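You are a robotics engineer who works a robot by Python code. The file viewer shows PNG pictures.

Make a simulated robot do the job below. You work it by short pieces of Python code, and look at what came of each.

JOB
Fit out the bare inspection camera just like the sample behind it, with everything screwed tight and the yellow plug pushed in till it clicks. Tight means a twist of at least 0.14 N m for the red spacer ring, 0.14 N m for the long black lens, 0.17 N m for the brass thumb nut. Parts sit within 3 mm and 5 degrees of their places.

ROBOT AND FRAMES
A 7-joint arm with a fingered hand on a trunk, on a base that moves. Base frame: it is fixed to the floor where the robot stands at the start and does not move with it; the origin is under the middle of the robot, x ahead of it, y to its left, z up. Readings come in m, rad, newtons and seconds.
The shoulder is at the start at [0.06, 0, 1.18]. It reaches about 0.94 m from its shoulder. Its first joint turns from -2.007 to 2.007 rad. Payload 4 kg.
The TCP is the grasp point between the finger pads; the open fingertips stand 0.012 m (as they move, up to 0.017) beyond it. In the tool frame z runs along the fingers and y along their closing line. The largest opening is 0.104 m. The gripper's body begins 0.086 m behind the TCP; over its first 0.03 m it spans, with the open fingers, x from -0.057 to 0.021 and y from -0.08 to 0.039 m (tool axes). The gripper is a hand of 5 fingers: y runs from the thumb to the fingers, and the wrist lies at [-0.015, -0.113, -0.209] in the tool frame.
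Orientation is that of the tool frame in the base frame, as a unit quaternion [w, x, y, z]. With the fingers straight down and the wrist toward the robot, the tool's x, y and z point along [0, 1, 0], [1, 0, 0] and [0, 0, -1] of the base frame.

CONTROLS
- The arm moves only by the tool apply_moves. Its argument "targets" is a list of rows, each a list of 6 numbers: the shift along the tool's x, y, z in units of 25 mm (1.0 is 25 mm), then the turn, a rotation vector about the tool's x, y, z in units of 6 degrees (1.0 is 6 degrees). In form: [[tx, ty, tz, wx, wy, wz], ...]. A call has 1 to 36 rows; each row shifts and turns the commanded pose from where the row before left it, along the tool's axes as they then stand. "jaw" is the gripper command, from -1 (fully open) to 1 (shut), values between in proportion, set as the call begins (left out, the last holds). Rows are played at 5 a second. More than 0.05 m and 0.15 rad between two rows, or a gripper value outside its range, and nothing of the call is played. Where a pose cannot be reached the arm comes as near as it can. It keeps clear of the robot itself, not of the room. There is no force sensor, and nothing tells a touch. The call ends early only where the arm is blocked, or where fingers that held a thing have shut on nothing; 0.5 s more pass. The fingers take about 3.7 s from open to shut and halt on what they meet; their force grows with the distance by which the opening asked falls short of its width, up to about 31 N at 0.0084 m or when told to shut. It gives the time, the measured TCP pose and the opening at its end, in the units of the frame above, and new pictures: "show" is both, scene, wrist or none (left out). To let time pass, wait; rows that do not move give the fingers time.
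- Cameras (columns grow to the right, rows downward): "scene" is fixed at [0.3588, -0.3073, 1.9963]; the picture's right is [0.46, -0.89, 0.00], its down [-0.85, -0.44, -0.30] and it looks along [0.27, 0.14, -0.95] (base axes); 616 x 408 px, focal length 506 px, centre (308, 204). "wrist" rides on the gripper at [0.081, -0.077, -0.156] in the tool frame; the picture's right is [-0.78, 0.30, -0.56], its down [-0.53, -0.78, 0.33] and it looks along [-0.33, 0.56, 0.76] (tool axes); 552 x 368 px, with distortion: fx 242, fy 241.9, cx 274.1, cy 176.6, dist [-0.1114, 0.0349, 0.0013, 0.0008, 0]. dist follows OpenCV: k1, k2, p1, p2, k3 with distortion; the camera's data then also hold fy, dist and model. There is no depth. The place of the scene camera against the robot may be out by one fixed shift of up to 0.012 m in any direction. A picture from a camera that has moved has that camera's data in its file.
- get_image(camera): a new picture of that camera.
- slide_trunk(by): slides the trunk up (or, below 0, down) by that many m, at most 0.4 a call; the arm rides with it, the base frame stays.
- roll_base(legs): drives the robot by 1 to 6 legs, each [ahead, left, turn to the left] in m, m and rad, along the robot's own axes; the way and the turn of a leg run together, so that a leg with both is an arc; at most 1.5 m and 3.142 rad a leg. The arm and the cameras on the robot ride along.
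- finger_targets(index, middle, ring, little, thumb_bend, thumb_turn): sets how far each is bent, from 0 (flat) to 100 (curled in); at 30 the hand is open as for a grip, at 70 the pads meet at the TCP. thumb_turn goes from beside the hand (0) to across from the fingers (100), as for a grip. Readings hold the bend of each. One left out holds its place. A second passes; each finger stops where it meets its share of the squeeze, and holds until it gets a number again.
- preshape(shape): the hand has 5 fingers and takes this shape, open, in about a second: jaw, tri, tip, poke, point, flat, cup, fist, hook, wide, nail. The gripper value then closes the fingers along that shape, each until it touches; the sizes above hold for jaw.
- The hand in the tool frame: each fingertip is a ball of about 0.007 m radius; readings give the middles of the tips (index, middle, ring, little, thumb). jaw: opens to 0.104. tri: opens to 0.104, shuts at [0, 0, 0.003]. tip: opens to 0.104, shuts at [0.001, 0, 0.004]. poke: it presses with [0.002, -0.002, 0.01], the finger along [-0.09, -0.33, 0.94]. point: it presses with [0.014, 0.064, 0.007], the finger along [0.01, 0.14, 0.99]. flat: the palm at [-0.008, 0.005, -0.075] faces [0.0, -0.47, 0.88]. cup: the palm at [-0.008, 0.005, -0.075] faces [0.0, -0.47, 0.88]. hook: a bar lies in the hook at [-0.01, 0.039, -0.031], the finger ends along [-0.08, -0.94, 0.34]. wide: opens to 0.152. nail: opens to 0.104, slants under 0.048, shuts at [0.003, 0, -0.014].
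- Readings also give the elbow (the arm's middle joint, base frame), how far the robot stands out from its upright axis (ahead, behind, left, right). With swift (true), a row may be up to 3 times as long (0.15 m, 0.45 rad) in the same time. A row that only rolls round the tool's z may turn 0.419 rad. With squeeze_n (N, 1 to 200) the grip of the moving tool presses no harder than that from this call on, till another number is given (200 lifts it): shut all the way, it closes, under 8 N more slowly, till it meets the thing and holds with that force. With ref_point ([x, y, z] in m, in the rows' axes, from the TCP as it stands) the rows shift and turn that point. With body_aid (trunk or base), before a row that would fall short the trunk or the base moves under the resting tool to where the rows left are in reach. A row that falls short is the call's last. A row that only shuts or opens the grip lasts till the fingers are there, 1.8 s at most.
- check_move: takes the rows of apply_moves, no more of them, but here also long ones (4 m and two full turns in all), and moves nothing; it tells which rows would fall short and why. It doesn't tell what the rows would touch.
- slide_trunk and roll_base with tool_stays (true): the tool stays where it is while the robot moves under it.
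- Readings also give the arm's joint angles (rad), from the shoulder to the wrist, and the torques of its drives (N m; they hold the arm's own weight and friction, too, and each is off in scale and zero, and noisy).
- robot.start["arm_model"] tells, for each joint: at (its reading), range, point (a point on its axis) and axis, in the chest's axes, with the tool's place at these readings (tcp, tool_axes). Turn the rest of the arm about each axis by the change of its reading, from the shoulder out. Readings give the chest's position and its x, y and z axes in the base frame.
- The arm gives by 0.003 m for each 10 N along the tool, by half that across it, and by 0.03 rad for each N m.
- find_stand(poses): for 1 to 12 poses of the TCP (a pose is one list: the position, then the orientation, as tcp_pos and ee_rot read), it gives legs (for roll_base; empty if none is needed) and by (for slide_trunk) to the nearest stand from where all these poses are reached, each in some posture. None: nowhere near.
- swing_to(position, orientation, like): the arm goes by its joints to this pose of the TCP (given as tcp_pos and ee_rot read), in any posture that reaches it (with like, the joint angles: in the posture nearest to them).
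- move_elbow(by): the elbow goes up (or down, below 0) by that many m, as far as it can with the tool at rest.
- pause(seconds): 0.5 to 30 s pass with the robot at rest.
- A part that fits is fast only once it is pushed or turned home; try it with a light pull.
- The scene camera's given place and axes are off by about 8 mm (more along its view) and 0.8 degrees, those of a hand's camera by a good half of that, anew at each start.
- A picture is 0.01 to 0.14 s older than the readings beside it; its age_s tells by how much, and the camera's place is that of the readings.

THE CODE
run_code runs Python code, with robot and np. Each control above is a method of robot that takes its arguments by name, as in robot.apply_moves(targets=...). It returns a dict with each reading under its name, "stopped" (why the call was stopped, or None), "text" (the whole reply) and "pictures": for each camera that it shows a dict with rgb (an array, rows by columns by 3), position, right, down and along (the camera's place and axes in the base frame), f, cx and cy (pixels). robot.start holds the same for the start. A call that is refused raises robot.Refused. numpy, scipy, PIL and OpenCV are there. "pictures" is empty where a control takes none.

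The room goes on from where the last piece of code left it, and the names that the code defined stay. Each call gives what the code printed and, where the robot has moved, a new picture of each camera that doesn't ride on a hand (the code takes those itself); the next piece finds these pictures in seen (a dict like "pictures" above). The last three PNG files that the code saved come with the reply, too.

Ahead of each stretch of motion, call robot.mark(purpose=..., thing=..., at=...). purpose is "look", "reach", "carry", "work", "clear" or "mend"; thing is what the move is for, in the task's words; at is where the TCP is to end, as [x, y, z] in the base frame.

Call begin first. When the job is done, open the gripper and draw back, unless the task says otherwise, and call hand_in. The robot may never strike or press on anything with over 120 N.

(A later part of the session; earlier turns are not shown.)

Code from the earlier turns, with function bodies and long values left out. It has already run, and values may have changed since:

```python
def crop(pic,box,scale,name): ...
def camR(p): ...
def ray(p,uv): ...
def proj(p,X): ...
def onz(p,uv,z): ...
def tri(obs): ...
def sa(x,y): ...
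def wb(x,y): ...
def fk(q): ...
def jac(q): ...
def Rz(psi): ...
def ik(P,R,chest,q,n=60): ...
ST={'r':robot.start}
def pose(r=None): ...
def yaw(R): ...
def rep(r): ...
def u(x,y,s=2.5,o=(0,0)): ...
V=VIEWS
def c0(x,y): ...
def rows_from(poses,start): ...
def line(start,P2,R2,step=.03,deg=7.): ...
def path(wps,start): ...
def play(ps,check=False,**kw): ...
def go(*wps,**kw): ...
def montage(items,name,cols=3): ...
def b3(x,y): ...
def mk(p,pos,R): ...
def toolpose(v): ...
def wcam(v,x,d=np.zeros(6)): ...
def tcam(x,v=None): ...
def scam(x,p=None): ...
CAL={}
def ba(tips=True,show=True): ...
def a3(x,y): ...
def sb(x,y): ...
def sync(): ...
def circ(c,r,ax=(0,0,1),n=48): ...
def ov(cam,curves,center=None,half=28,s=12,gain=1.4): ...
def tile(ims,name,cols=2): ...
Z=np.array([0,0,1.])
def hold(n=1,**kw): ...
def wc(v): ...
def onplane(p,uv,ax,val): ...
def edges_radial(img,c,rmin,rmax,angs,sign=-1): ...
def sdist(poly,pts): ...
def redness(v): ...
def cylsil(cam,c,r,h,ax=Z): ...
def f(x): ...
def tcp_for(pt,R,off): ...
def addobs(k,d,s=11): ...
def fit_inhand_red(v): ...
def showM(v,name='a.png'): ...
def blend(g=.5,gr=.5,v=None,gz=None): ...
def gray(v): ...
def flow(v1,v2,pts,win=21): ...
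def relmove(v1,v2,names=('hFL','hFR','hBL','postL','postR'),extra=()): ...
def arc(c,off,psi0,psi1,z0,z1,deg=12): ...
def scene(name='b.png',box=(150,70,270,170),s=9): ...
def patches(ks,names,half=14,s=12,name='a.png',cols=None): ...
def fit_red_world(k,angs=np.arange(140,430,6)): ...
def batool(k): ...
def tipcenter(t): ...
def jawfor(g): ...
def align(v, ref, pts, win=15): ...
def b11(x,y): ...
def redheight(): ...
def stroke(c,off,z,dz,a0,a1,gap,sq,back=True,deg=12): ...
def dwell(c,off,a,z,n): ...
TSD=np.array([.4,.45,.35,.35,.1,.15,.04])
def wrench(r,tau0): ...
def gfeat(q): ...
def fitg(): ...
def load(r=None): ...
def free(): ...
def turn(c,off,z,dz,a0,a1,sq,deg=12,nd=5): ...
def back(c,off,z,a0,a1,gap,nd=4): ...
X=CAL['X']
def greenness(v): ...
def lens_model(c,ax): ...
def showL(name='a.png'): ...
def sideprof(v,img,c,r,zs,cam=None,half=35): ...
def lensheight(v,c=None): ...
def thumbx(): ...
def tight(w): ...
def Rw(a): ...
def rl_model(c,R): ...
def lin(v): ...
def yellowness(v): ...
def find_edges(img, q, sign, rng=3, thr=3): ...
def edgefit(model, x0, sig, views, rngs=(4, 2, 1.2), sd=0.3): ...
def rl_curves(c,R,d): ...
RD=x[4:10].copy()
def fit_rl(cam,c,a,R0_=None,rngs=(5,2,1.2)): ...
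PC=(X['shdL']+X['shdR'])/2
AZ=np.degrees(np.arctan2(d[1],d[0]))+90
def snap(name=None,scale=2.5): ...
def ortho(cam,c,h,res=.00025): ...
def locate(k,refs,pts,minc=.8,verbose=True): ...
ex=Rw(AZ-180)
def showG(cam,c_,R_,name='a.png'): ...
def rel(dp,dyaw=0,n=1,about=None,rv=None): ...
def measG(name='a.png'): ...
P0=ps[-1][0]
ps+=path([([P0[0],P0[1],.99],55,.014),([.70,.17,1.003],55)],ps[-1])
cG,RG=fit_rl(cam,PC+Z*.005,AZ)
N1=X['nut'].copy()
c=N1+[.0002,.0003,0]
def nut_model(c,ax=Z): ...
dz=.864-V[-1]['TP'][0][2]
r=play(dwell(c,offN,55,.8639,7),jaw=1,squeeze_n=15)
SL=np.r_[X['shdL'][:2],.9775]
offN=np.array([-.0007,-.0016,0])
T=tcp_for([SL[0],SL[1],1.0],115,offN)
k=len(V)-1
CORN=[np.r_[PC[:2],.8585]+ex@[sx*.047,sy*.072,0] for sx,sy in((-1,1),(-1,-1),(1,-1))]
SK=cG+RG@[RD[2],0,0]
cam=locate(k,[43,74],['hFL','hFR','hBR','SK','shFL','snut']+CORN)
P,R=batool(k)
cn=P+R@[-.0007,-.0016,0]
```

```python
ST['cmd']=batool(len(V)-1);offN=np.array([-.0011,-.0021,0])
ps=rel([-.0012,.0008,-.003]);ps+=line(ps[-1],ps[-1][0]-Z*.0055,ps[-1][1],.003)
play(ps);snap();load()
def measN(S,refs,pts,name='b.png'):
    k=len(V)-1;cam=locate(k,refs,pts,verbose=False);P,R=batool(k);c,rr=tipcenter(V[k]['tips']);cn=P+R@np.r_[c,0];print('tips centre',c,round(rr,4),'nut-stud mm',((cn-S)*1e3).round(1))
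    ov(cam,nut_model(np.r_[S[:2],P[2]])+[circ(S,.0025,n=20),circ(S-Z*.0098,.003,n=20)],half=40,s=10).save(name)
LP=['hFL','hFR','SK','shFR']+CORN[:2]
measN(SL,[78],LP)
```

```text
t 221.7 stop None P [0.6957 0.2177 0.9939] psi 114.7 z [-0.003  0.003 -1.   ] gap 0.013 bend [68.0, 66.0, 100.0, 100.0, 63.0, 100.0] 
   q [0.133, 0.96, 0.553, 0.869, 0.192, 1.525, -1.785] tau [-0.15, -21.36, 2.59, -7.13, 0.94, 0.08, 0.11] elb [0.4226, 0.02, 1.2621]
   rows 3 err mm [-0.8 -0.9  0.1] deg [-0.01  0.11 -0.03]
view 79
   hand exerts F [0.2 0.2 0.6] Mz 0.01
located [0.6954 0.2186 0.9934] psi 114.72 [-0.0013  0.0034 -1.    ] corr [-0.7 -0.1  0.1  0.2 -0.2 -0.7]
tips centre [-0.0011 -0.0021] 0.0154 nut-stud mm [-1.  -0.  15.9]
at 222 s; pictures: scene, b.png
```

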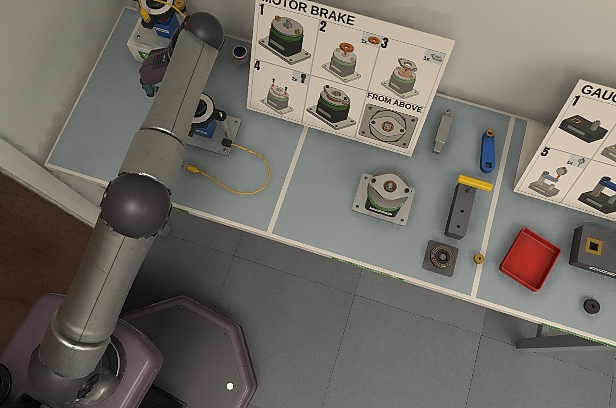

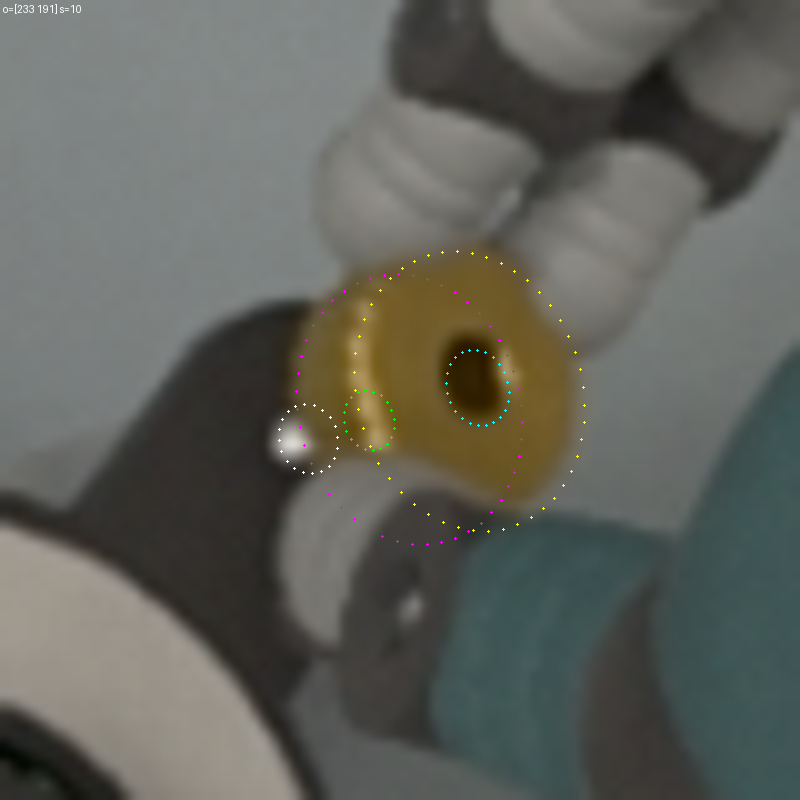

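```python
ps=rel([.0008,0,-.0003]);ps+=line(ps[-1],ps[-1][0]-Z*.0035,ps[-1][1],.0012)
play(ps);snap();load();measN(SL,[78],LP)
```

```text
t 223.1 stop None P [0.6969 0.2189 0.9877] psi 114.7 z [-0.001  0.004 -1.   ] gap 0.0131 bend [68.0, 66.0, 100.0, 100.0, 63.0, 100.0] 
   q [0.133, 0.965, 0.552, 0.873, 0.19, 1.518, -1.791] tau [-0.64, -20.79, 2.14, -7.4, 0.82, 0.26, 0.11] elb [0.4249, 0.0208, 1.2595]
   rows 4 err mm [-0.4  0.3 -2.3] deg [ 0.01 -0.   -0.03]
view 80
   hand exerts F [0.1 0.1 0.1] Mz 0.05
located [0.696  0.2185 0.9885] psi 114.68 [-0.0004  0.0038 -1.    ] corr [-0.2 -0.1  0.1  0.1 -0.5 -0.9]
tips centre [-0.0011 -0.0021] 0.0154 nut-stud mm [-0.4 -0.1 10.9]
at 223 s; pictures: scene, b.png
```

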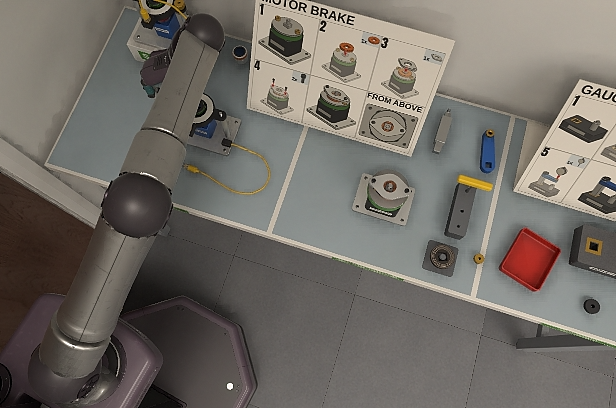

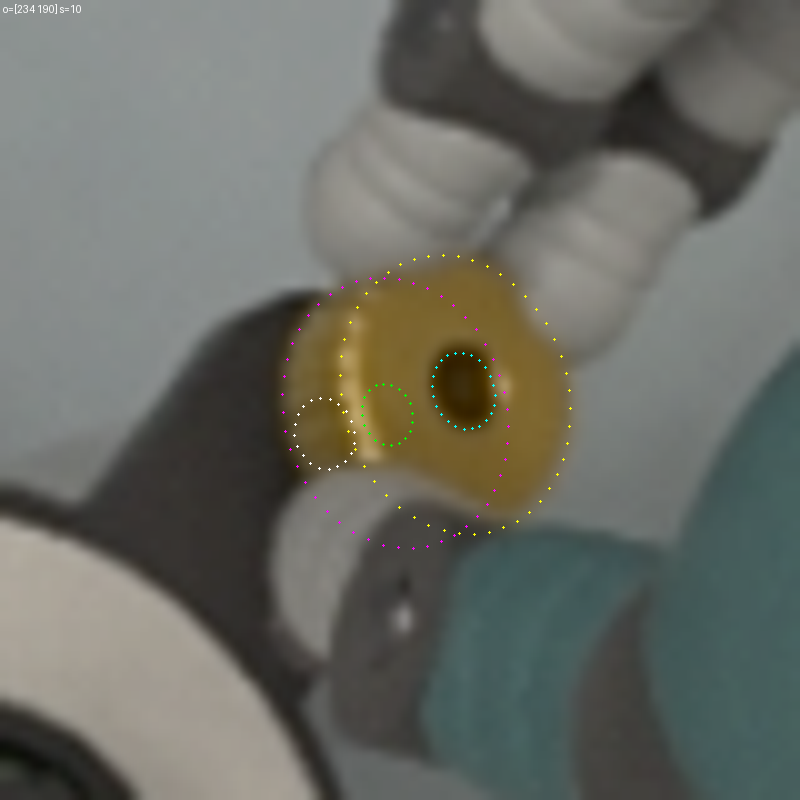

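```python
robot.mark(purpose='work',thing='brass thumb nut',at=[float(T[0]),float(T[1]),.982])
play(rel([0.0002,0,-.0035],n=3));snap();load();measN(SL,[78],LP)
```

```text
t 223.8 stop None P [0.6972 0.2187 0.986 ] psi 114.7 z [-0.001  0.004 -1.   ] gap 0.0131 bend [68.0, 66.0, 100.0, 100.0, 63.0, 100.0] 
   q [0.133, 0.969, 0.552, 0.874, 0.188, 1.515, -1.792] tau [-0.83, -19.7, 2.36, -6.79, 0.73, 0.2, 0.09] elb [0.4241, 0.0199, 1.2579]
   rows 3 err mm [-0.3  0.1 -0.5] deg [ 0.01 -0.   -0.03]
view 81
   hand exerts F [-0.1  0.7 -1.8] Mz 0.06
located [0.6963 0.2187 0.9864] psi 114.73 [-0.0002  0.0042 -1.    ] corr [-0.4  0.  -0.4 -0.5  0.1 -0.5]
tips centre [-0.0011 -0.0021] 0.0154 nut-stud mm [-0.   0.1  8.9]
at 224 s; pictures: scene, b.png
```

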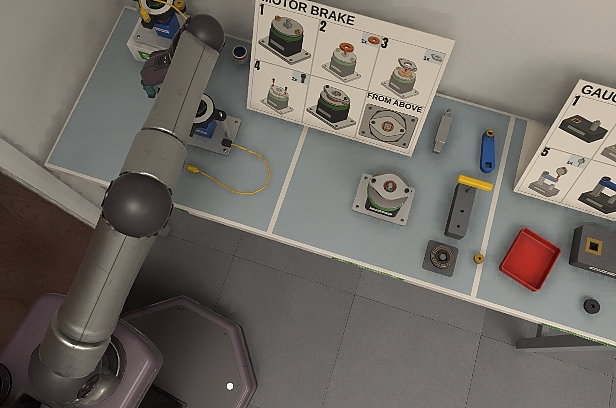

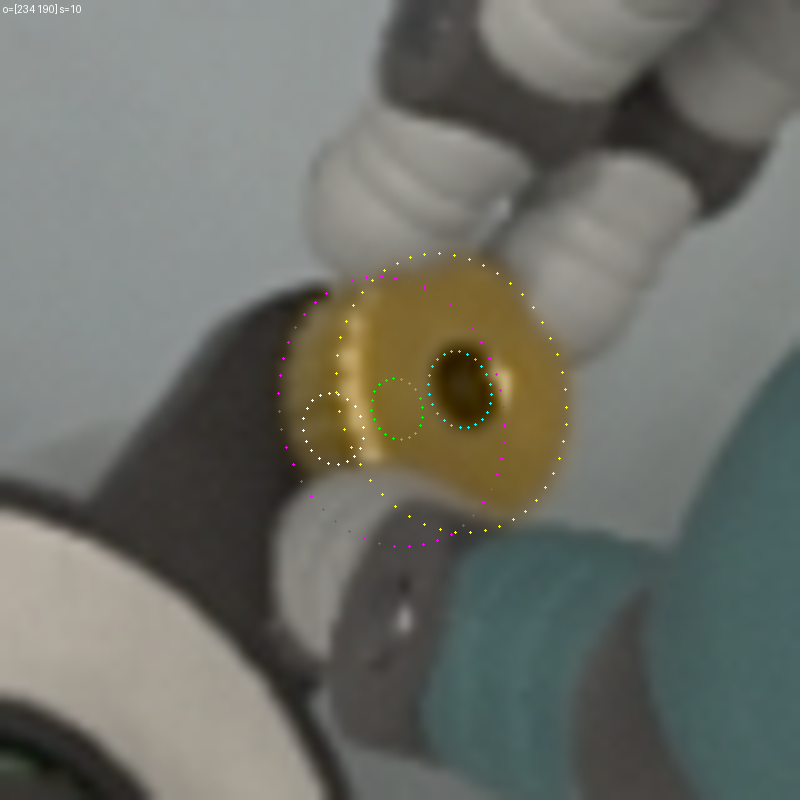

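```python
ST['cmd']=(np.array([.6965,.2187,.9857]),ST['cmd'][1]);offN=np.array([-.0008,-.002,0])
r=play(arc(SL,offN,115,-30,.9855,.9847,10));snap();w=load();print(tipcenter(r['fingertips']),np.array(r['fingertips'])[[0,1,4]].ravel())
k=len(V)-1;P=V[k]['TP'][0]
ov(wc(V[k]),nut_model(np.r_[SL[:2],P[2]]),half=70,s=7).save('b.png')
```

```text
t 227.3 stop None P [0.7004 0.2191 0.9862] psi -30.0 z [ 0.007 -0.    -1.   ] gap 0.0138 bend [68.0, 68.0, 100.0, 100.0, 62.0, 100.0] 
   q [-0.976, 0.709, -0.853, 1.497, 0.031, 0.682, 0.883] tau [0.76, -14.28, -5.78, -6.0, -0.81, -0.05, 0.11] elb [0.2648, 0.2477, 1.3251]
   rows 15 err mm [-0.   2.2  1.5] deg [-0.03 -0.41  0.  ]
view 82
   hand exerts F [-0.3 -2.6 -1.7] Mz -0.11
(array([-0.0009, -0.0019]), np.float64(0.015549743890151287)) [ 0.009   0.0101  0.0034 -0.0092  0.0113  0.0031 -0.0002 -0.0174  0.0029]
at 227 s; pictures: scene, b.png
```

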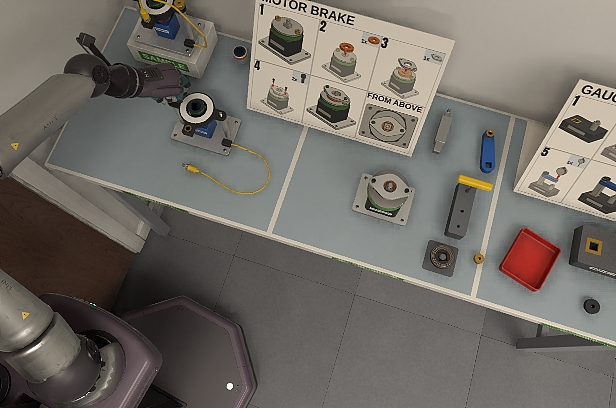

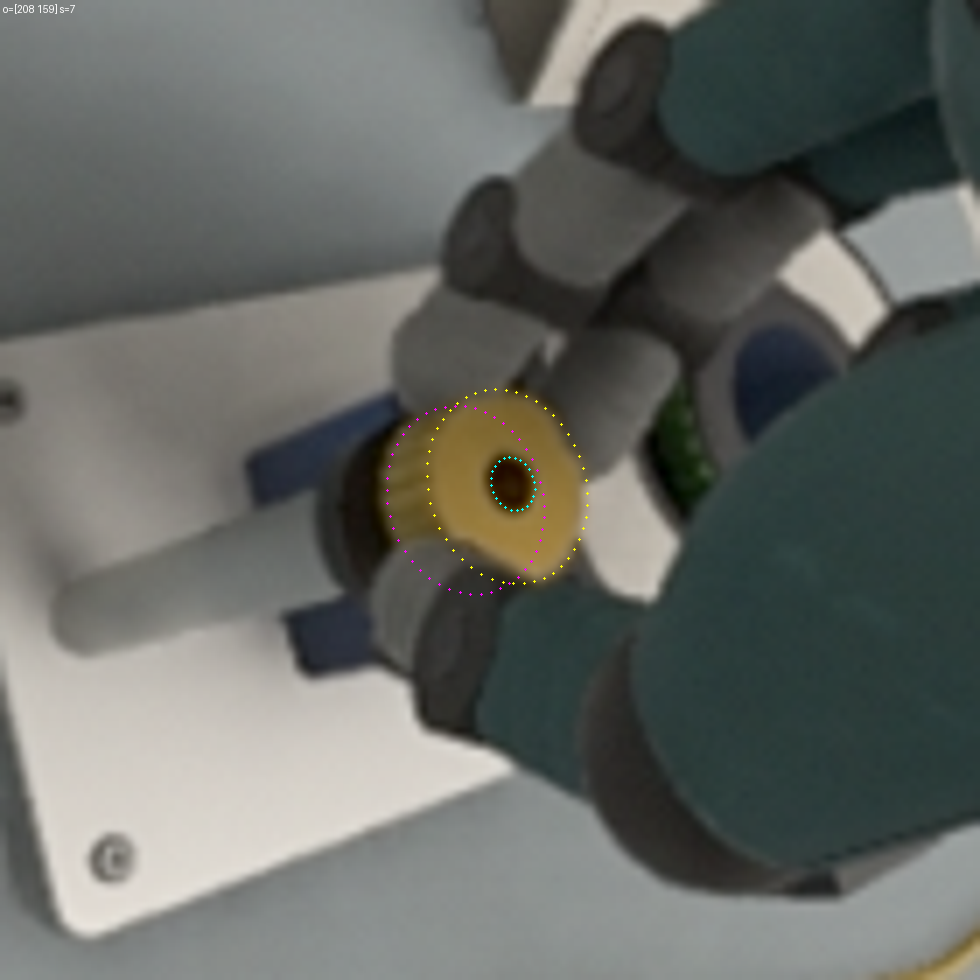

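```python
def nutheight(S,z0,refs,pts,k=None):
    k=len(V)-1 if k is None else k;cam=locate(k,refs,pts,verbose=False);d=S-cam['position'];lat=np.cross(Z,d);lat/=np.linalg.norm(lat)
    x,sd,res,n=edgefit(lambda x,j:[(circ(np.r_[S[:2],x[0]]+lat*x[1],x[2],Z,32),lin,1,5)],[z0,0,.003],[.003,.002,.0003],[cam],(3,1.5,1))
    print('   nut top %.4f lat %.1f r %.1f'%(x[0],x[1]*1e3,x[2]*1e3),n);return x[0]
nutheight(SL,.987,[78],LP,81)
offN=np.array([-.0003,-.002,0]);z=.9848;a=-30
for i in range(3):
    back(SL,offN,z,115,a,.028);h=nutheight(SL,z+.001,[78],LP);blend(.5,.2,{'TP':batool(len(V)-1)})
    if ST['r']['stopped']:break
    z=min(z+.0005,max(z-.001,h-.0012))
    a=-45;w=turn(SL,offN,z,.0005,115,a,15);z-=.0005
    if ST['r']['stopped'] or w[5]<-.22 or abs(thumbx())>.004:break
tile([ov(wc(V[k]),[SL],SL+Z*.005,half=40,s=6) for k in range(len(V)-6,len(V))],'c.png',3)
```

```text
located [0.6963 0.2187 0.9864] psi 114.73 [-0.0002  0.0042 -1.    ] corr [-0.4  0.  -0.4 -0.5  0.1 -0.5]
   nut top 0.9872 lat 0.2 r 3.3 35
t 231.3 stop None P [0.6979 0.2187 0.9826] psi 115.3 z [ 0.001 -0.004 -1.   ] gap 0.0306 bend [59.0, 60.0, 95.0, 96.0, 58.0, 100.0] 
   q [0.133, 0.981, 0.572, 0.864, 0.159, 1.52, -1.787] tau [-0.81, -21.1, 2.26, -7.21, 0.84, 0.14, 0.18] elb [0.425, 0.0208, 1.2536]
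   rows 14 err mm [ 0.7 -0.2 -2.1] deg [-0.22 -0.05  0.29]
view 83
located [0.6973 0.2197 0.9827] psi 115.14 [ 0.0014 -0.0043 -1.    ] corr [ 0.   0.7 -0.4  1.  -0.4 -3.5]
   nut top 0.9870 lat -0.1 r 3.2 35
t 236.9 stop None P [0.7002 0.217  0.9837] psi -45.2 z [ 0.003 -0.003 -1.   ] gap 0.0138 bend [67.0, 67.0, 100.0, 100.0, 62.0, 100.0] 
   q [-1.002, 0.799, -0.915, 1.398, 0.028, 0.874, 1.138] tau [-0.61, -17.32, -6.17, -6.82, -0.8, 0.01, 0.13] elb [0.2772, 0.2714, 1.3]
   rows 19 err mm [ 0.3  1.  -1.1] deg [-0.17 -0.19 -0.18]
   tips [ 0.0083  0.0111  0.0041 -0.0091  0.0111  0.004  -0.0002 -0.0182  0.0034]
view 84
   hand exerts F [-2.4 -0.5  2.5] Mz -0.09
t 241.1 stop None P [0.6977 0.2199 0.987 ] psi 115.1 z [ 0.002  0.    -1.   ] gap 0.029 bend [59.0, 59.0, 95.0, 96.0, 59.0, 100.0] 
   q [0.14, 0.979, 0.588, 0.864, 0.152, 1.517, -1.78] tau [-0.61, -20.4, 1.85, -7.5, 0.83, 0.24, 0.18] elb [0.4266, 0.0195, 1.2553]
   rows 15 err mm [0.5 1.  2.3] deg [ 0.02 -0.11  0.07]
view 85
located [0.6976 0.2197 0.9853] psi 115.05 [ 0.0036 -0.0009 -1.    ] corr [ 0.2  0.5 -1.1  0.7  0.6  0.3]
   nut top 0.9862 lat -0.0 r 3.1 35
t 246.5 stop None P [0.6993 0.2148 0.9849] psi -45.2 z [ 0.002  0.001 -1.   ] gap 0.0121 bend [68.0, 67.0, 100.0, 100.0, 62.0, 100.0] 
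   q [-0.993, 0.792, -0.902, 1.395, 0.017, 0.88, 1.141] tau [1.52, -16.92, -6.58, -6.69, -1.11, 0.08, 0.09] elb [0.2756, 0.2685, 1.3062]
   rows 19 err mm [-0.6 -1.2  0.4] deg [ 0.04 -0.11 -0.18]
   tips [ 0.0098  0.0094  0.0041 -0.0079  0.0096  0.004  -0.0008 -0.0178  0.003 ]
view 86
   hand exerts F [-0.9 -2.8  1.5] Mz -0.05
t 250.7 stop None P [0.6975 0.2184 0.9853] psi 115.1 z [ 0.002  0.    -1.   ] gap 0.0278 bend [59.0, 59.0, 95.0, 96.0, 59.0, 100.0] 
   q [0.145, 0.984, 0.6, 0.862, 0.143, 1.517, -1.778] tau [-0.39, -20.59, 2.89, -7.25, 0.8, 0.22, 0.09] elb [0.4281, 0.016, 1.2519]
   rows 15 err mm [ 0.3 -0.5  0.9] deg [ 0.02 -0.11  0.07]
view 87
located [0.6981 0.2189 0.9849] psi 115.08 [ 0.001  -0.0005 -1.    ] corr [ 0.6  0.5 -0.5 -0.5  1.3 -1.1]
   nut top 0.9860 lat 0.1 r 3.2 35
t 255.9 stop None P [0.7005 0.2162 0.9859] psi -45.2 z [ 0.002 -0.006 -1.   ] gap 0.0107 bend [66.0, 66.0, 100.0, 100.0, 64.0, 100.0] 
   q [-1.0, 0.798, -0.908, 1.398, 0.017, 0.88, 1.145] tau [2.2, -16.68, -7.66, -6.11, -1.45, 0.08, 0.1] elb [0.2711, 0.2699, 1.306]
   rows 19 err mm [0.6 0.2 1.6] deg [-0.32 -0.13 -0.23]
   tips [ 0.0092  0.0107  0.0035 -0.0088  0.0113  0.0043  0.0008 -0.0165  0.004 ]
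view 88
   hand exerts F [-0.3 -4.5  1.4] Mz -0.05
at 256 s; pictures: scene, c.png
```

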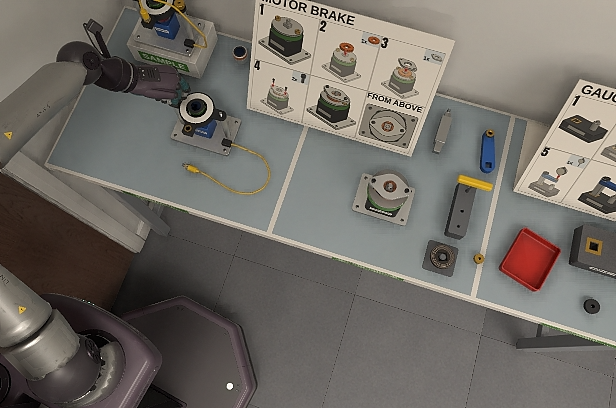

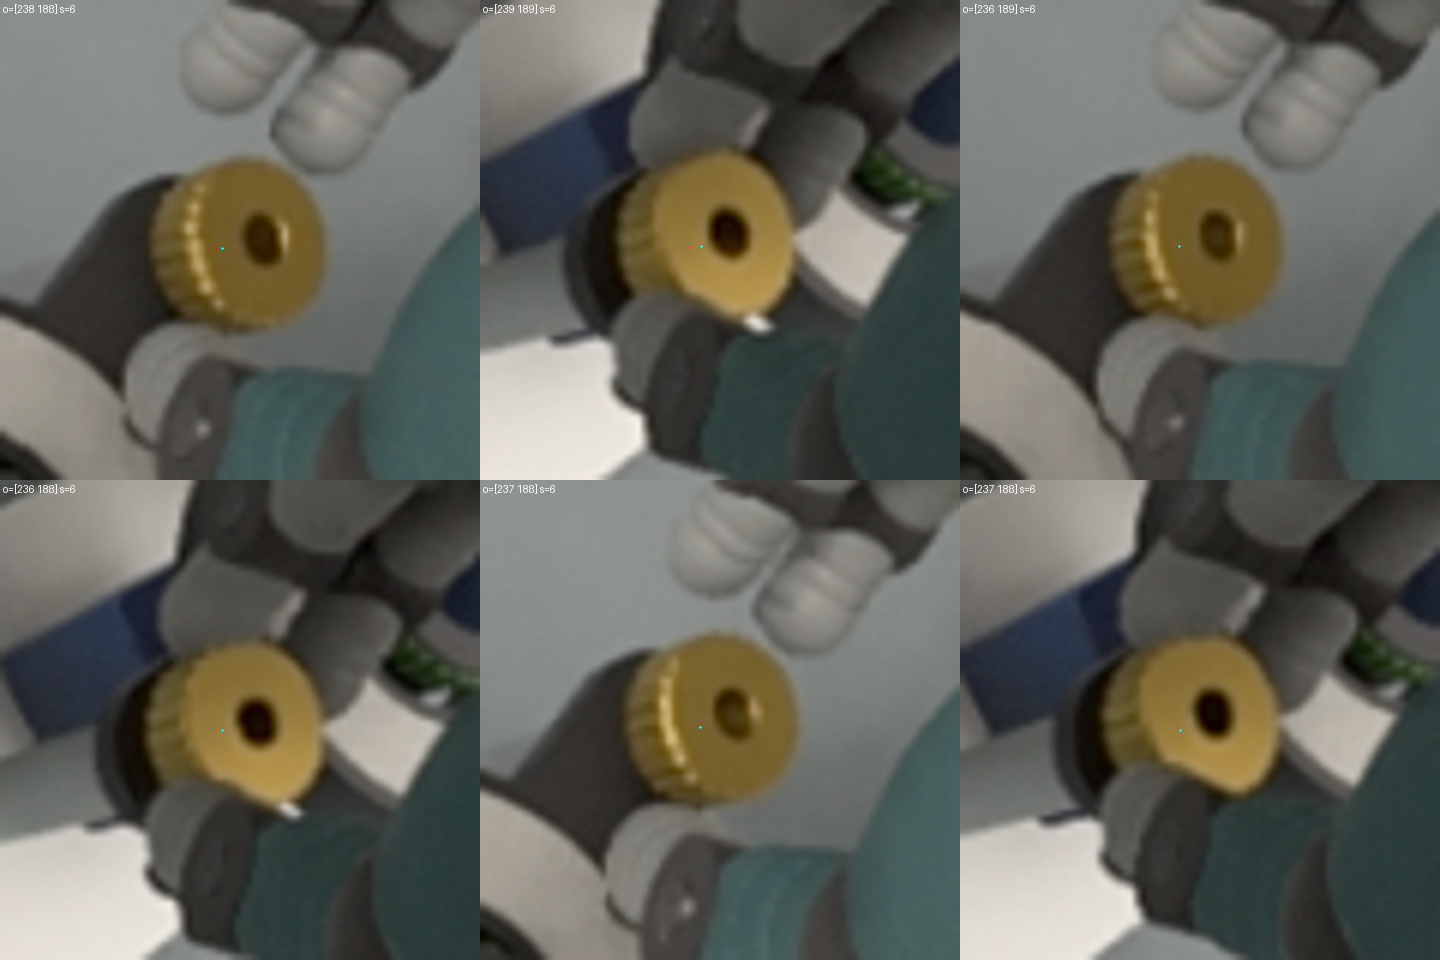

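```python
def tipsdev():
    t=np.array(ST['r']['fingertips']);return t[4,0],(t[0,0]+t[1,0])/2
def tightN(w): return w[5]<-.19 or tipsdev()[0]-tipsdev()[1]<-.003 or tipsdev()[0]>.004
def run_nut(S,z,a,n,marks,refs,pts,sq=20,a0=115):
    for i in range(n):
        back(S,offN,z,a0,a,.028);h=nutheight(S,z+.0015,refs,pts);blend(.4,.2,{'TP':batool(len(V)-1)})
        if ST['r']['stopped']: return z,a0
        z=max(.9812,min(z+.0005,max(z-.001,h-.002)))
        a=marks[0];dz=(a0-a)/360*.001;w=turn(S,offN,z,dz,a0,a,sq);z-=dz
        for a1 in marks[1:]:
            if ST['r']['stopped'] or tightN(w):break
            dz=(a-a1)/360*.001;r=play(arc(S,offN,a,a1,z,z-dz,12));z-=dz;a=a1;snap();w=load();print('   tips',np.array(r['fingertips'])[[0,1,4]].ravel())
        if ST['r']['stopped'] or tightN(w):break
    print('at',a,z);tile([ov(wc(V[k]),[S],S+Z*.005,half=40,s=6) for k in range(len(V)-6,len(V))],'c.png',3);return z,a
z,a=run_nut(SL,z-.0005,a,4,[35,-45],[78],LP)
```

```text
t 260.2 stop None P [0.6959 0.2177 0.9853] psi 115.1 z [-0.001 -0.004 -1.   ] gap 0.0279 bend [59.0, 59.0, 95.0, 96.0, 59.0, 100.0] 
   q [0.159, 0.988, 0.63, 0.873, 0.117, 1.511, -1.766] tau [-0.73, -20.44, 2.98, -7.4, 0.76, 0.26, 0.08] elb [0.4278, 0.0131, 1.254]
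   rows 15 err mm [-1.3 -1.2  1.6] deg [-0.25  0.06  0.07]
view 89
located [0.696  0.2182 0.9848] psi 115.01 [ 0.0001 -0.0036 -1.    ] corr [-0.1 -0.  -0.4 -0.4  0.3 -1.7]
   nut top 0.9854 lat 0.1 r 3.2 35
t 264.1 stop None P [0.6979 0.2205 0.984 ] psi 35.1 z [-0.004  0.005 -1.   ] gap 0.0089 bend [68.0, 66.0, 100.0, 100.0, 63.0, 100.0] 
   q [0.014, 0.536, 0.25, 1.548, 0.302, 0.503, -0.668] tau [2.22, -16.43, -2.53, -8.85, -0.49, -1.62, -0.07] elb [0.3161, 0.0584, 1.3631]
   rows 12 err mm [-1.9  1.9  0.8] deg [0.26 0.25 0.08]
   tips [ 0.0084  0.0083  0.0042 -0.0095  0.0114  0.0037  0.001  -0.0163  0.0029]
view 90
   hand exerts F [ 3.2 -4.6 -0.3] Mz -0.05
t 266.1 stop None P [0.7017 0.2169 0.9834] psi -45.0 z [ 0.008  0.008 -1.   ] gap 0.0088 bend [69.0, 68.0, 100.0, 100.0, 62.0, 100.0] 
   q [-0.977, 0.778, -0.871, 1.4, -0.014, 0.869, 1.162] tau [2.65, -17.12, -8.33, -5.35, -1.9, 0.73, -0.06] elb [0.2761, 0.2633, 1.3064]
   rows 7 err mm [1.8 0.9 0.5] deg [ 0.43 -0.44  0.03]
view 91
   hand exerts F [-3.1 -6.5  3.1] Mz -0.01
   tips [ 0.0102  0.0075  0.0037 -0.0089  0.0102  0.0042  0.001  -0.0163  0.003 ]
t 270.3 stop None P [0.6982 0.2185 0.9855] psi 115.4 z [ 0.002  0.002 -1.   ] gap 0.0303 bend [59.0, 59.0, 95.0, 96.0, 58.0, 100.0] 
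   q [0.154, 0.991, 0.627, 0.86, 0.12, 1.518, -1.773] tau [-0.67, -20.36, 2.32, -7.15, 0.82, 0.21, 0.15] elb [0.428, 0.0145, 1.252]
   rows 15 err mm [ 1.  -0.4  2.7] deg [ 0.14 -0.09  0.41]
view 92
located [0.6979 0.2187 0.9847] psi 115.43 [ 0.0034  0.0012 -1.    ] corr [-0.2 -0.2 -1.   0.7 -0.2  0. ]
   nut top 0.9850 lat 0.1 r 3.2 33
t 274.5 stop None P [0.6995 0.219  0.9848] psi 34.8 z [-0.003 -0.001 -1.   ] gap 0.0101 bend [68.0, 68.0, 100.0, 100.0, 63.0, 100.0] 
   q [0.019, 0.536, 0.26, 1.548, 0.272, 0.496, -0.644] tau [1.23, -16.06, -0.47, -9.58, 0.06, -1.59, 0.05] elb [0.3194, 0.056, 1.3594]
   rows 12 err mm [-0.3  0.4  2. ] deg [-0.05  0.15 -0.18]
   tips [ 0.0084  0.0094  0.004  -0.0106  0.0108  0.0031  0.0002 -0.0156  0.0035]
view 93
   hand exerts F [ 4.  -1.3 -0.2] Mz -0.01
t 276.3 stop None P [0.7009 0.2175 0.9856] psi -44.7 z [ 0.004 -0.    -1.   ] gap 0.0106 bend [69.0, 67.0, 100.0, 100.0, 63.0, 100.0] 
   q [-0.981, 0.784, -0.873, 1.396, -0.016, 0.873, 1.162] tau [1.35, -16.59, -7.21, -7.13, -1.27, -0.28, 0.15] elb [0.2756, 0.2624, 1.3069]
   rows 7 err mm [1.  1.5 3. ] deg [-0.02 -0.26  0.28]
view 94
   hand exerts F [ 1.  -3.   1.4] Mz -0.05
   tips [ 0.0092  0.0085  0.0029 -0.0084  0.0115  0.0043 -0.002  -0.0173  0.0028]
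t 280.5 stop None P [0.6973 0.2194 0.9849] psi 115.1 z [ 0.004 -0.001 -1.   ] gap 0.0287 bend [59.0, 59.0, 95.0, 96.0, 59.0, 100.0] 
   q [0.171, 0.993, 0.661, 0.874, 0.093, 1.508, -1.756] tau [-0.71, -20.36, 2.3, -7.23, 0.79, 0.22, 0.17] elb [0.4281, 0.012, 1.2485]
   rows 15 err mm [0.1 0.5 2.4] deg [-0.06 -0.25  0.07]
view 95
located [0.6965 0.2187 0.9837] psi 114.99 [ 0.0028 -0.001  -1.    ] corr [ 0.1 -0.2 -0.8  0.1  0.7 -1.4]
   nut top 0.9847 lat 0.2 r 3.1 35
t 284.7 stop None P [0.6992 0.22   0.9831] psi 35.2 z [-0.007 -0.001 -1.   ] gap 0.0113 bend [68.0, 66.0, 100.0, 100.0, 62.0, 100.0] 
   q [0.028, 0.539, 0.272, 1.546, 0.269, 0.501, -0.646] tau [0.68, -16.67, -1.06, -8.8, -0.1, -1.41, 0.06] elb [0.3199, 0.055, 1.3608]
   rows 12 err mm [-0.6  1.4  0.6] deg [-0.04  0.41  0.23]
   tips [ 0.009   0.0095  0.0034 -0.0091  0.0115  0.0041  0.     -0.0179  0.0029]
view 96
   hand exerts F [ 2.2 -2.1  0.2] Mz -0.08
t 286.7 stop None P [0.7007 0.2181 0.9839] psi -44.8 z [ 0.002  0.001 -1.   ] gap 0.0114 bend [69.0, 67.0, 100.0, 100.0, 63.0, 100.0] 
   q [-0.97, 0.78, -0.853, 1.391, -0.03, 0.876, 1.171] tau [1.89, -17.68, -8.22, -7.43, -1.71, -0.31, 0.15] elb [0.2783, 0.2604, 1.3098]
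   rows 7 err mm [0.8 2.1 1.6] deg [ 0.04 -0.11  0.18]
view 97
   hand exerts F [ 1.  -4.3  3.7] Mz -0.04
   tips [ 0.0091  0.0086  0.0031 -0.0103  0.0126  0.0026 -0.0027 -0.016   0.0028]
t 290.9 stop None P [0.6972 0.2175 0.9857] psi 115.3 z [-0.     0.002 -1.   ] gap 0.0291 bend [59.0, 59.0, 95.0, 96.0, 59.0, 100.0] 
   q [0.166, 0.997, 0.653, 0.862, 0.099, 1.52, -1.763] tau [-0.67, -20.43, 2.86, -6.96, 0.81, 0.24, 0.14] elb [0.4299, 0.013, 1.2479]
   rows 15 err mm [ 0.  -1.4  3.5] deg [0.11 0.02 0.29]
view 98
located [0.6968 0.2181 0.9843] psi 115.27 [-0.0009  0.0012 -1.    ] corr [ 0.1  1.1 -0.8  0.1 -0.  -1.5]
   nut top 0.9839 lat 0.1 r 3.3 30
t 294.8 stop None P [0.6987 0.2194 0.9825] psi 35.0 z [-0.008  0.002 -1.   ] gap 0.012 bend [69.0, 67.0, 100.0, 100.0, 63.0, 100.0] 
   q [0.04, 0.543, 0.286, 1.545, 0.257, 0.501, -0.634] tau [0.77, -17.82, -0.23, -10.25, 0.07, -2.08, 0.07] elb [0.32, 0.0529, 1.3558]
   rows 12 err mm [-1.1  0.8  0.9] deg [ 0.11  0.46 -0.03]
   tips [ 0.0102  0.0096  0.0024 -0.009   0.0115  0.0038 -0.0008 -0.0176  0.0029]
view 99
   hand exerts F [ 4.5 -1.1  1.9] Mz -0.06
t 296.7 stop None P [0.7016 0.2188 0.9831] psi -45.0 z [ 0.003 -0.001 -1.   ] gap 0.0117 bend [69.0, 66.0, 100.0, 100.0, 63.0, 100.0] 
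   q [-0.967, 0.777, -0.845, 1.391, -0.044, 0.88, 1.182] tau [1.5, -18.17, -7.87, -7.9, -1.46, -0.4, 0.2] elb [0.2782, 0.2623, 1.3101]
   rows 7 err mm [1.7 2.8 1.7] deg [-0.06 -0.15  0.03]
view 100
   hand exerts F [ 0.9 -3.2  4.2] Mz -0.07
   tips [ 0.0096  0.0089  0.0035 -0.009   0.0115  0.0038 -0.0015 -0.0162  0.0031]
at -45 0.9814056705403139
at 297 s; pictures: scene, c.png
```

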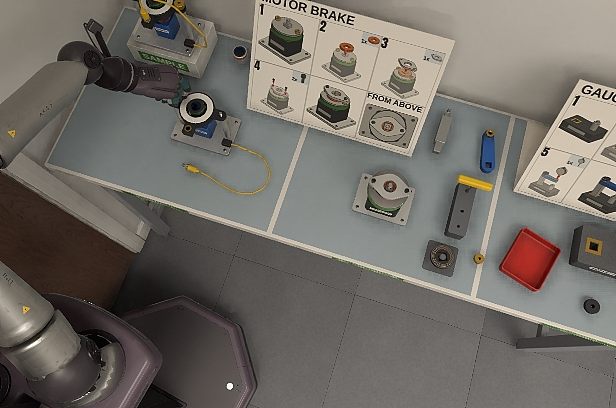

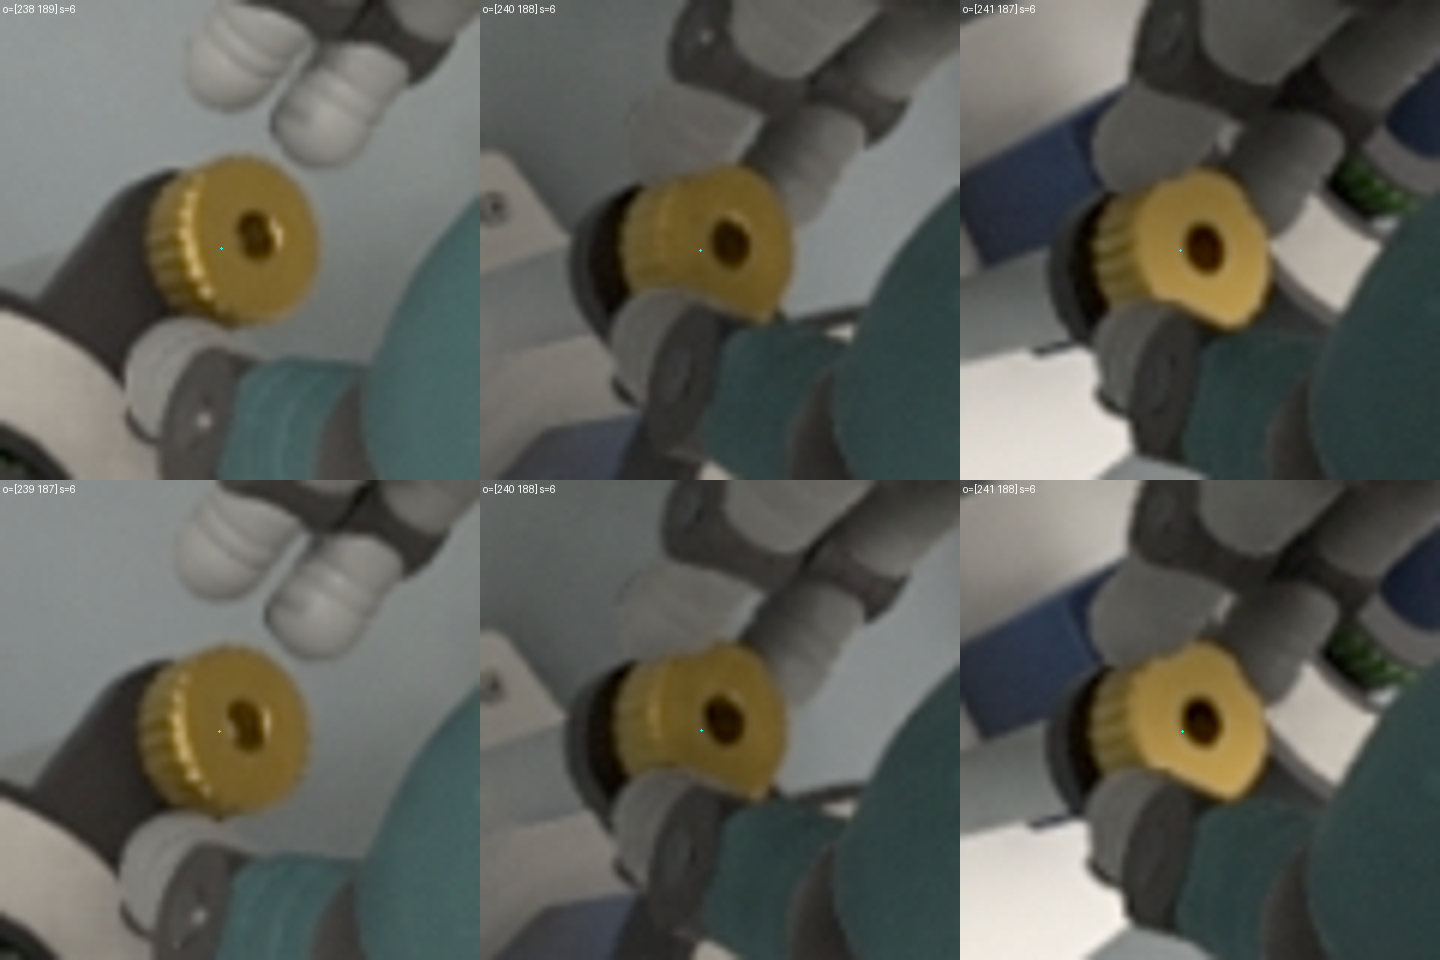

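```python
def run_nut(S,z,a,n,marks,refs,pts,sq=20,a0=115):
    for i in range(n):
        back(S,offN,z,a0,a,.028);h=nutheight(S,z+.0015,refs,pts);blend(.4,.2,{'TP':batool(len(V)-1)},gz=.75)
        if ST['r']['stopped']: return z,a0
        z=max(.981,min(z+.0005,max(z-.001,h-.002)))
        a=marks[0];dz=(a0-a)/360*.001;w=turn(S,offN,z,dz,a0,a,sq);z-=dz
        for a1 in marks[1:]:
            if ST['r']['stopped'] or tightN(w):break
            dz=(a-a1)/360*.001;r=play(arc(S,offN,a,a1,z,z-dz,12));z-=dz;a=a1;snap();w=load();print('   tips',np.array(r['fingertips'])[[0,1,4]].ravel())
        if ST['r']['stopped'] or tightN(w):break
    print('at',a,z);tile([ov(wc(V[k]),[S],S+Z*.005,half=40,s=6) for k in range(len(V)-6,len(V))],'c.png',3);return z,a
z,a=run_nut(SL,z,a,3,[60,5,-45],[78],LP,sq=24)
```

```text
t 300.9 stop None P [0.6981 0.2173 0.9855] psi 115.3 z [ 0.  0. -1.] gap 0.0283 bend [59.0, 59.0, 95.0, 96.0, 59.0, 100.0] 
   q [0.169, 1.002, 0.667, 0.864, 0.087, 1.515, -1.756] tau [-0.84, -20.45, 2.52, -7.05, 0.83, 0.26, 0.16] elb [0.4284, 0.0105, 1.249]
   rows 15 err mm [ 0.9 -1.6  4.2] deg [0.   0.   0.29]
view 101
located [0.6978 0.2188 0.9836] psi 115.18 [ 0.0004  0.0003 -1.    ] corr [ 0.4  1.  -1.5  0.8  0.1 -2. ]
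   nut top 0.9836 lat -0.1 r 3.3 30
t 304.6 stop None P [0.7006 0.2181 0.9821] psi 59.8 z [-0.007  0.004 -1.   ] gap 0.0116 bend [67.0, 70.0, 100.0, 100.0, 62.0, 100.0] 
   q [0.239, 0.677, 0.524, 1.398, 0.279, 0.747, -1.093] tau [-0.19, -16.23, 1.66, -7.93, 0.41, -1.1, 0.07] elb [0.3528, 0.0048, 1.3339]
   rows 10 err mm [ 1.6 -1.   0.7] deg [ 0.23  0.41 -0.16]
   tips [ 0.0071  0.0115  0.0041 -0.0113  0.0089  0.0034  0.0008 -0.0158  0.0017]
view 102
   hand exerts F [ 3.1  0.6 -2.4] Mz -0.05
t 306.2 stop None P [0.7021 0.2177 0.9824] psi 4.9 z [-0.006 -0.    -1.   ] gap 0.0098 bend [70.0, 69.0, 100.0, 100.0, 62.0, 100.0] 
   q [-0.48, 0.51, -0.265, 1.599, 0.023, 0.415, 0.188] tau [-0.62, -14.54, -1.51, -8.95, 0.03, -1.27, 0.19] elb [0.2881, 0.1389, 1.3642]
   rows 5 err mm [1.8 0.  1.1] deg [-0.01  0.32 -0.06]
view 103
   hand exerts F [ 3.1  1.2 -1.9] Mz -0.01
   tips [ 0.0098  0.007   0.0035 -0.0071  0.0088  0.0024 -0.0054 -0.0168  0.0016]
at 5 0.9812636484765555
at 306 s; pictures: scene, c.png
```

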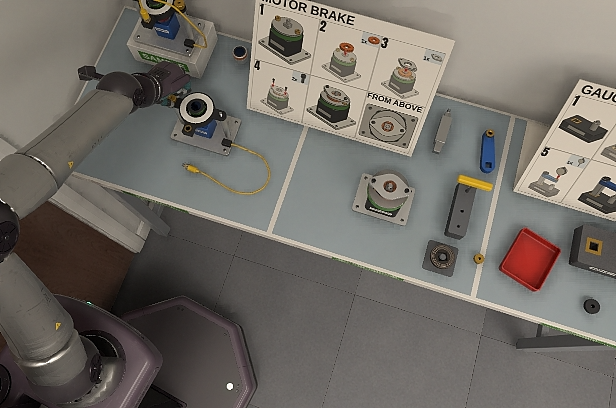

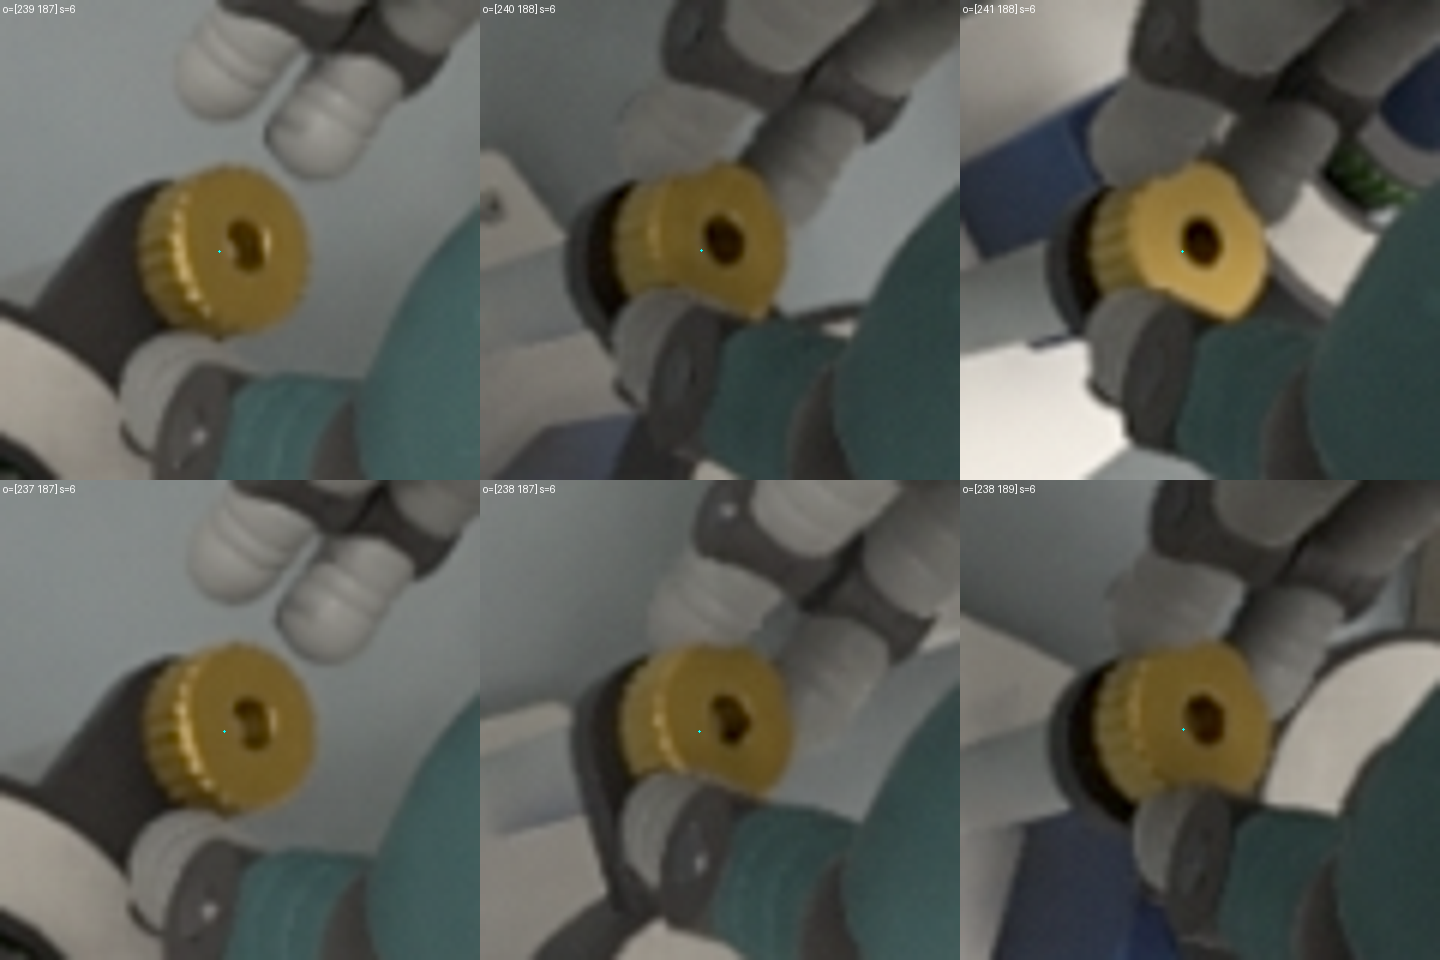

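```python
J=jac(np.array(ST['r']['joint angles']));A=np.vstack([J.T/TSD[:,None],np.diag([1/20]*3+[1/.1,1/.1,1/2])]);print('sd',np.sqrt(np.diag(np.linalg.inv(A.T@A))),fitg())
for da in (12,12):
    r=play(arc(SL,offN,a,a-da,z,z,6));a-=da;snap();w=load();print('   tips',np.array(r['fingertips'])[[0,1,4]].ravel())
    if w[5]<-.25 or abs(thumbx())>.008:break
tile([ov(wc(V[k]),[SL],SL+Z*.005,half=32,s=8) for k in range(len(V)-3,len(V))],'c.png',3)
```

```text
sd [0.9138 0.4768 0.8105 0.0956 0.0974 0.0833] [0.3739 0.3607 0.2484 0.2476 0.0564 0.0565 0.035 ]
t 307.2 stop None P [0.7025 0.2151 0.9828] psi -7.4 z [ 0.003  0.003 -1.   ] gap 0.0101 bend [68.0, 70.0, 100.0, 100.0, 62.0, 100.0] 
   q [-0.688, 0.548, -0.49, 1.59, -0.054, 0.463, 0.506] tau [-1.05, -13.75, -2.64, -8.51, -0.09, -1.2, 0.28] elb [0.2789, 0.1759, 1.3575]
   rows 2 err mm [ 2.2 -2.2  1.5] deg [ 0.15 -0.17 -0.38]
view 104
   hand exerts F [ 3.6  1.4 -2.8] Mz -0.11
   tips [ 0.0082  0.0114  0.0043 -0.0076  0.008   0.0031  0.0003 -0.0182  0.0026]
t 308.1 stop None P [0.7021 0.2153 0.9828] psi -19.0 z [-0.    -0.003 -1.   ] gap 0.0102 bend [67.0, 70.0, 100.0, 100.0, 62.0, 100.0] 
   q [-0.829, 0.613, -0.646, 1.55, -0.086, 0.562, 0.761] tau [-1.02, -14.74, -3.57, -9.09, -0.15, -1.46, 0.31] elb [0.2755, 0.2095, 1.3447]
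   rows 2 err mm [ 1.8 -1.5  1.5] deg [-0.16  0.03  0.04]
view 105
   hand exerts F [ 4.2  1.7 -1.5] Mz -0.06
   tips [ 0.0066  0.0112  0.0051 -0.01    0.0076  0.0018  0.     -0.0174  0.0027]
at 308 s; pictures: scene, c.png
```

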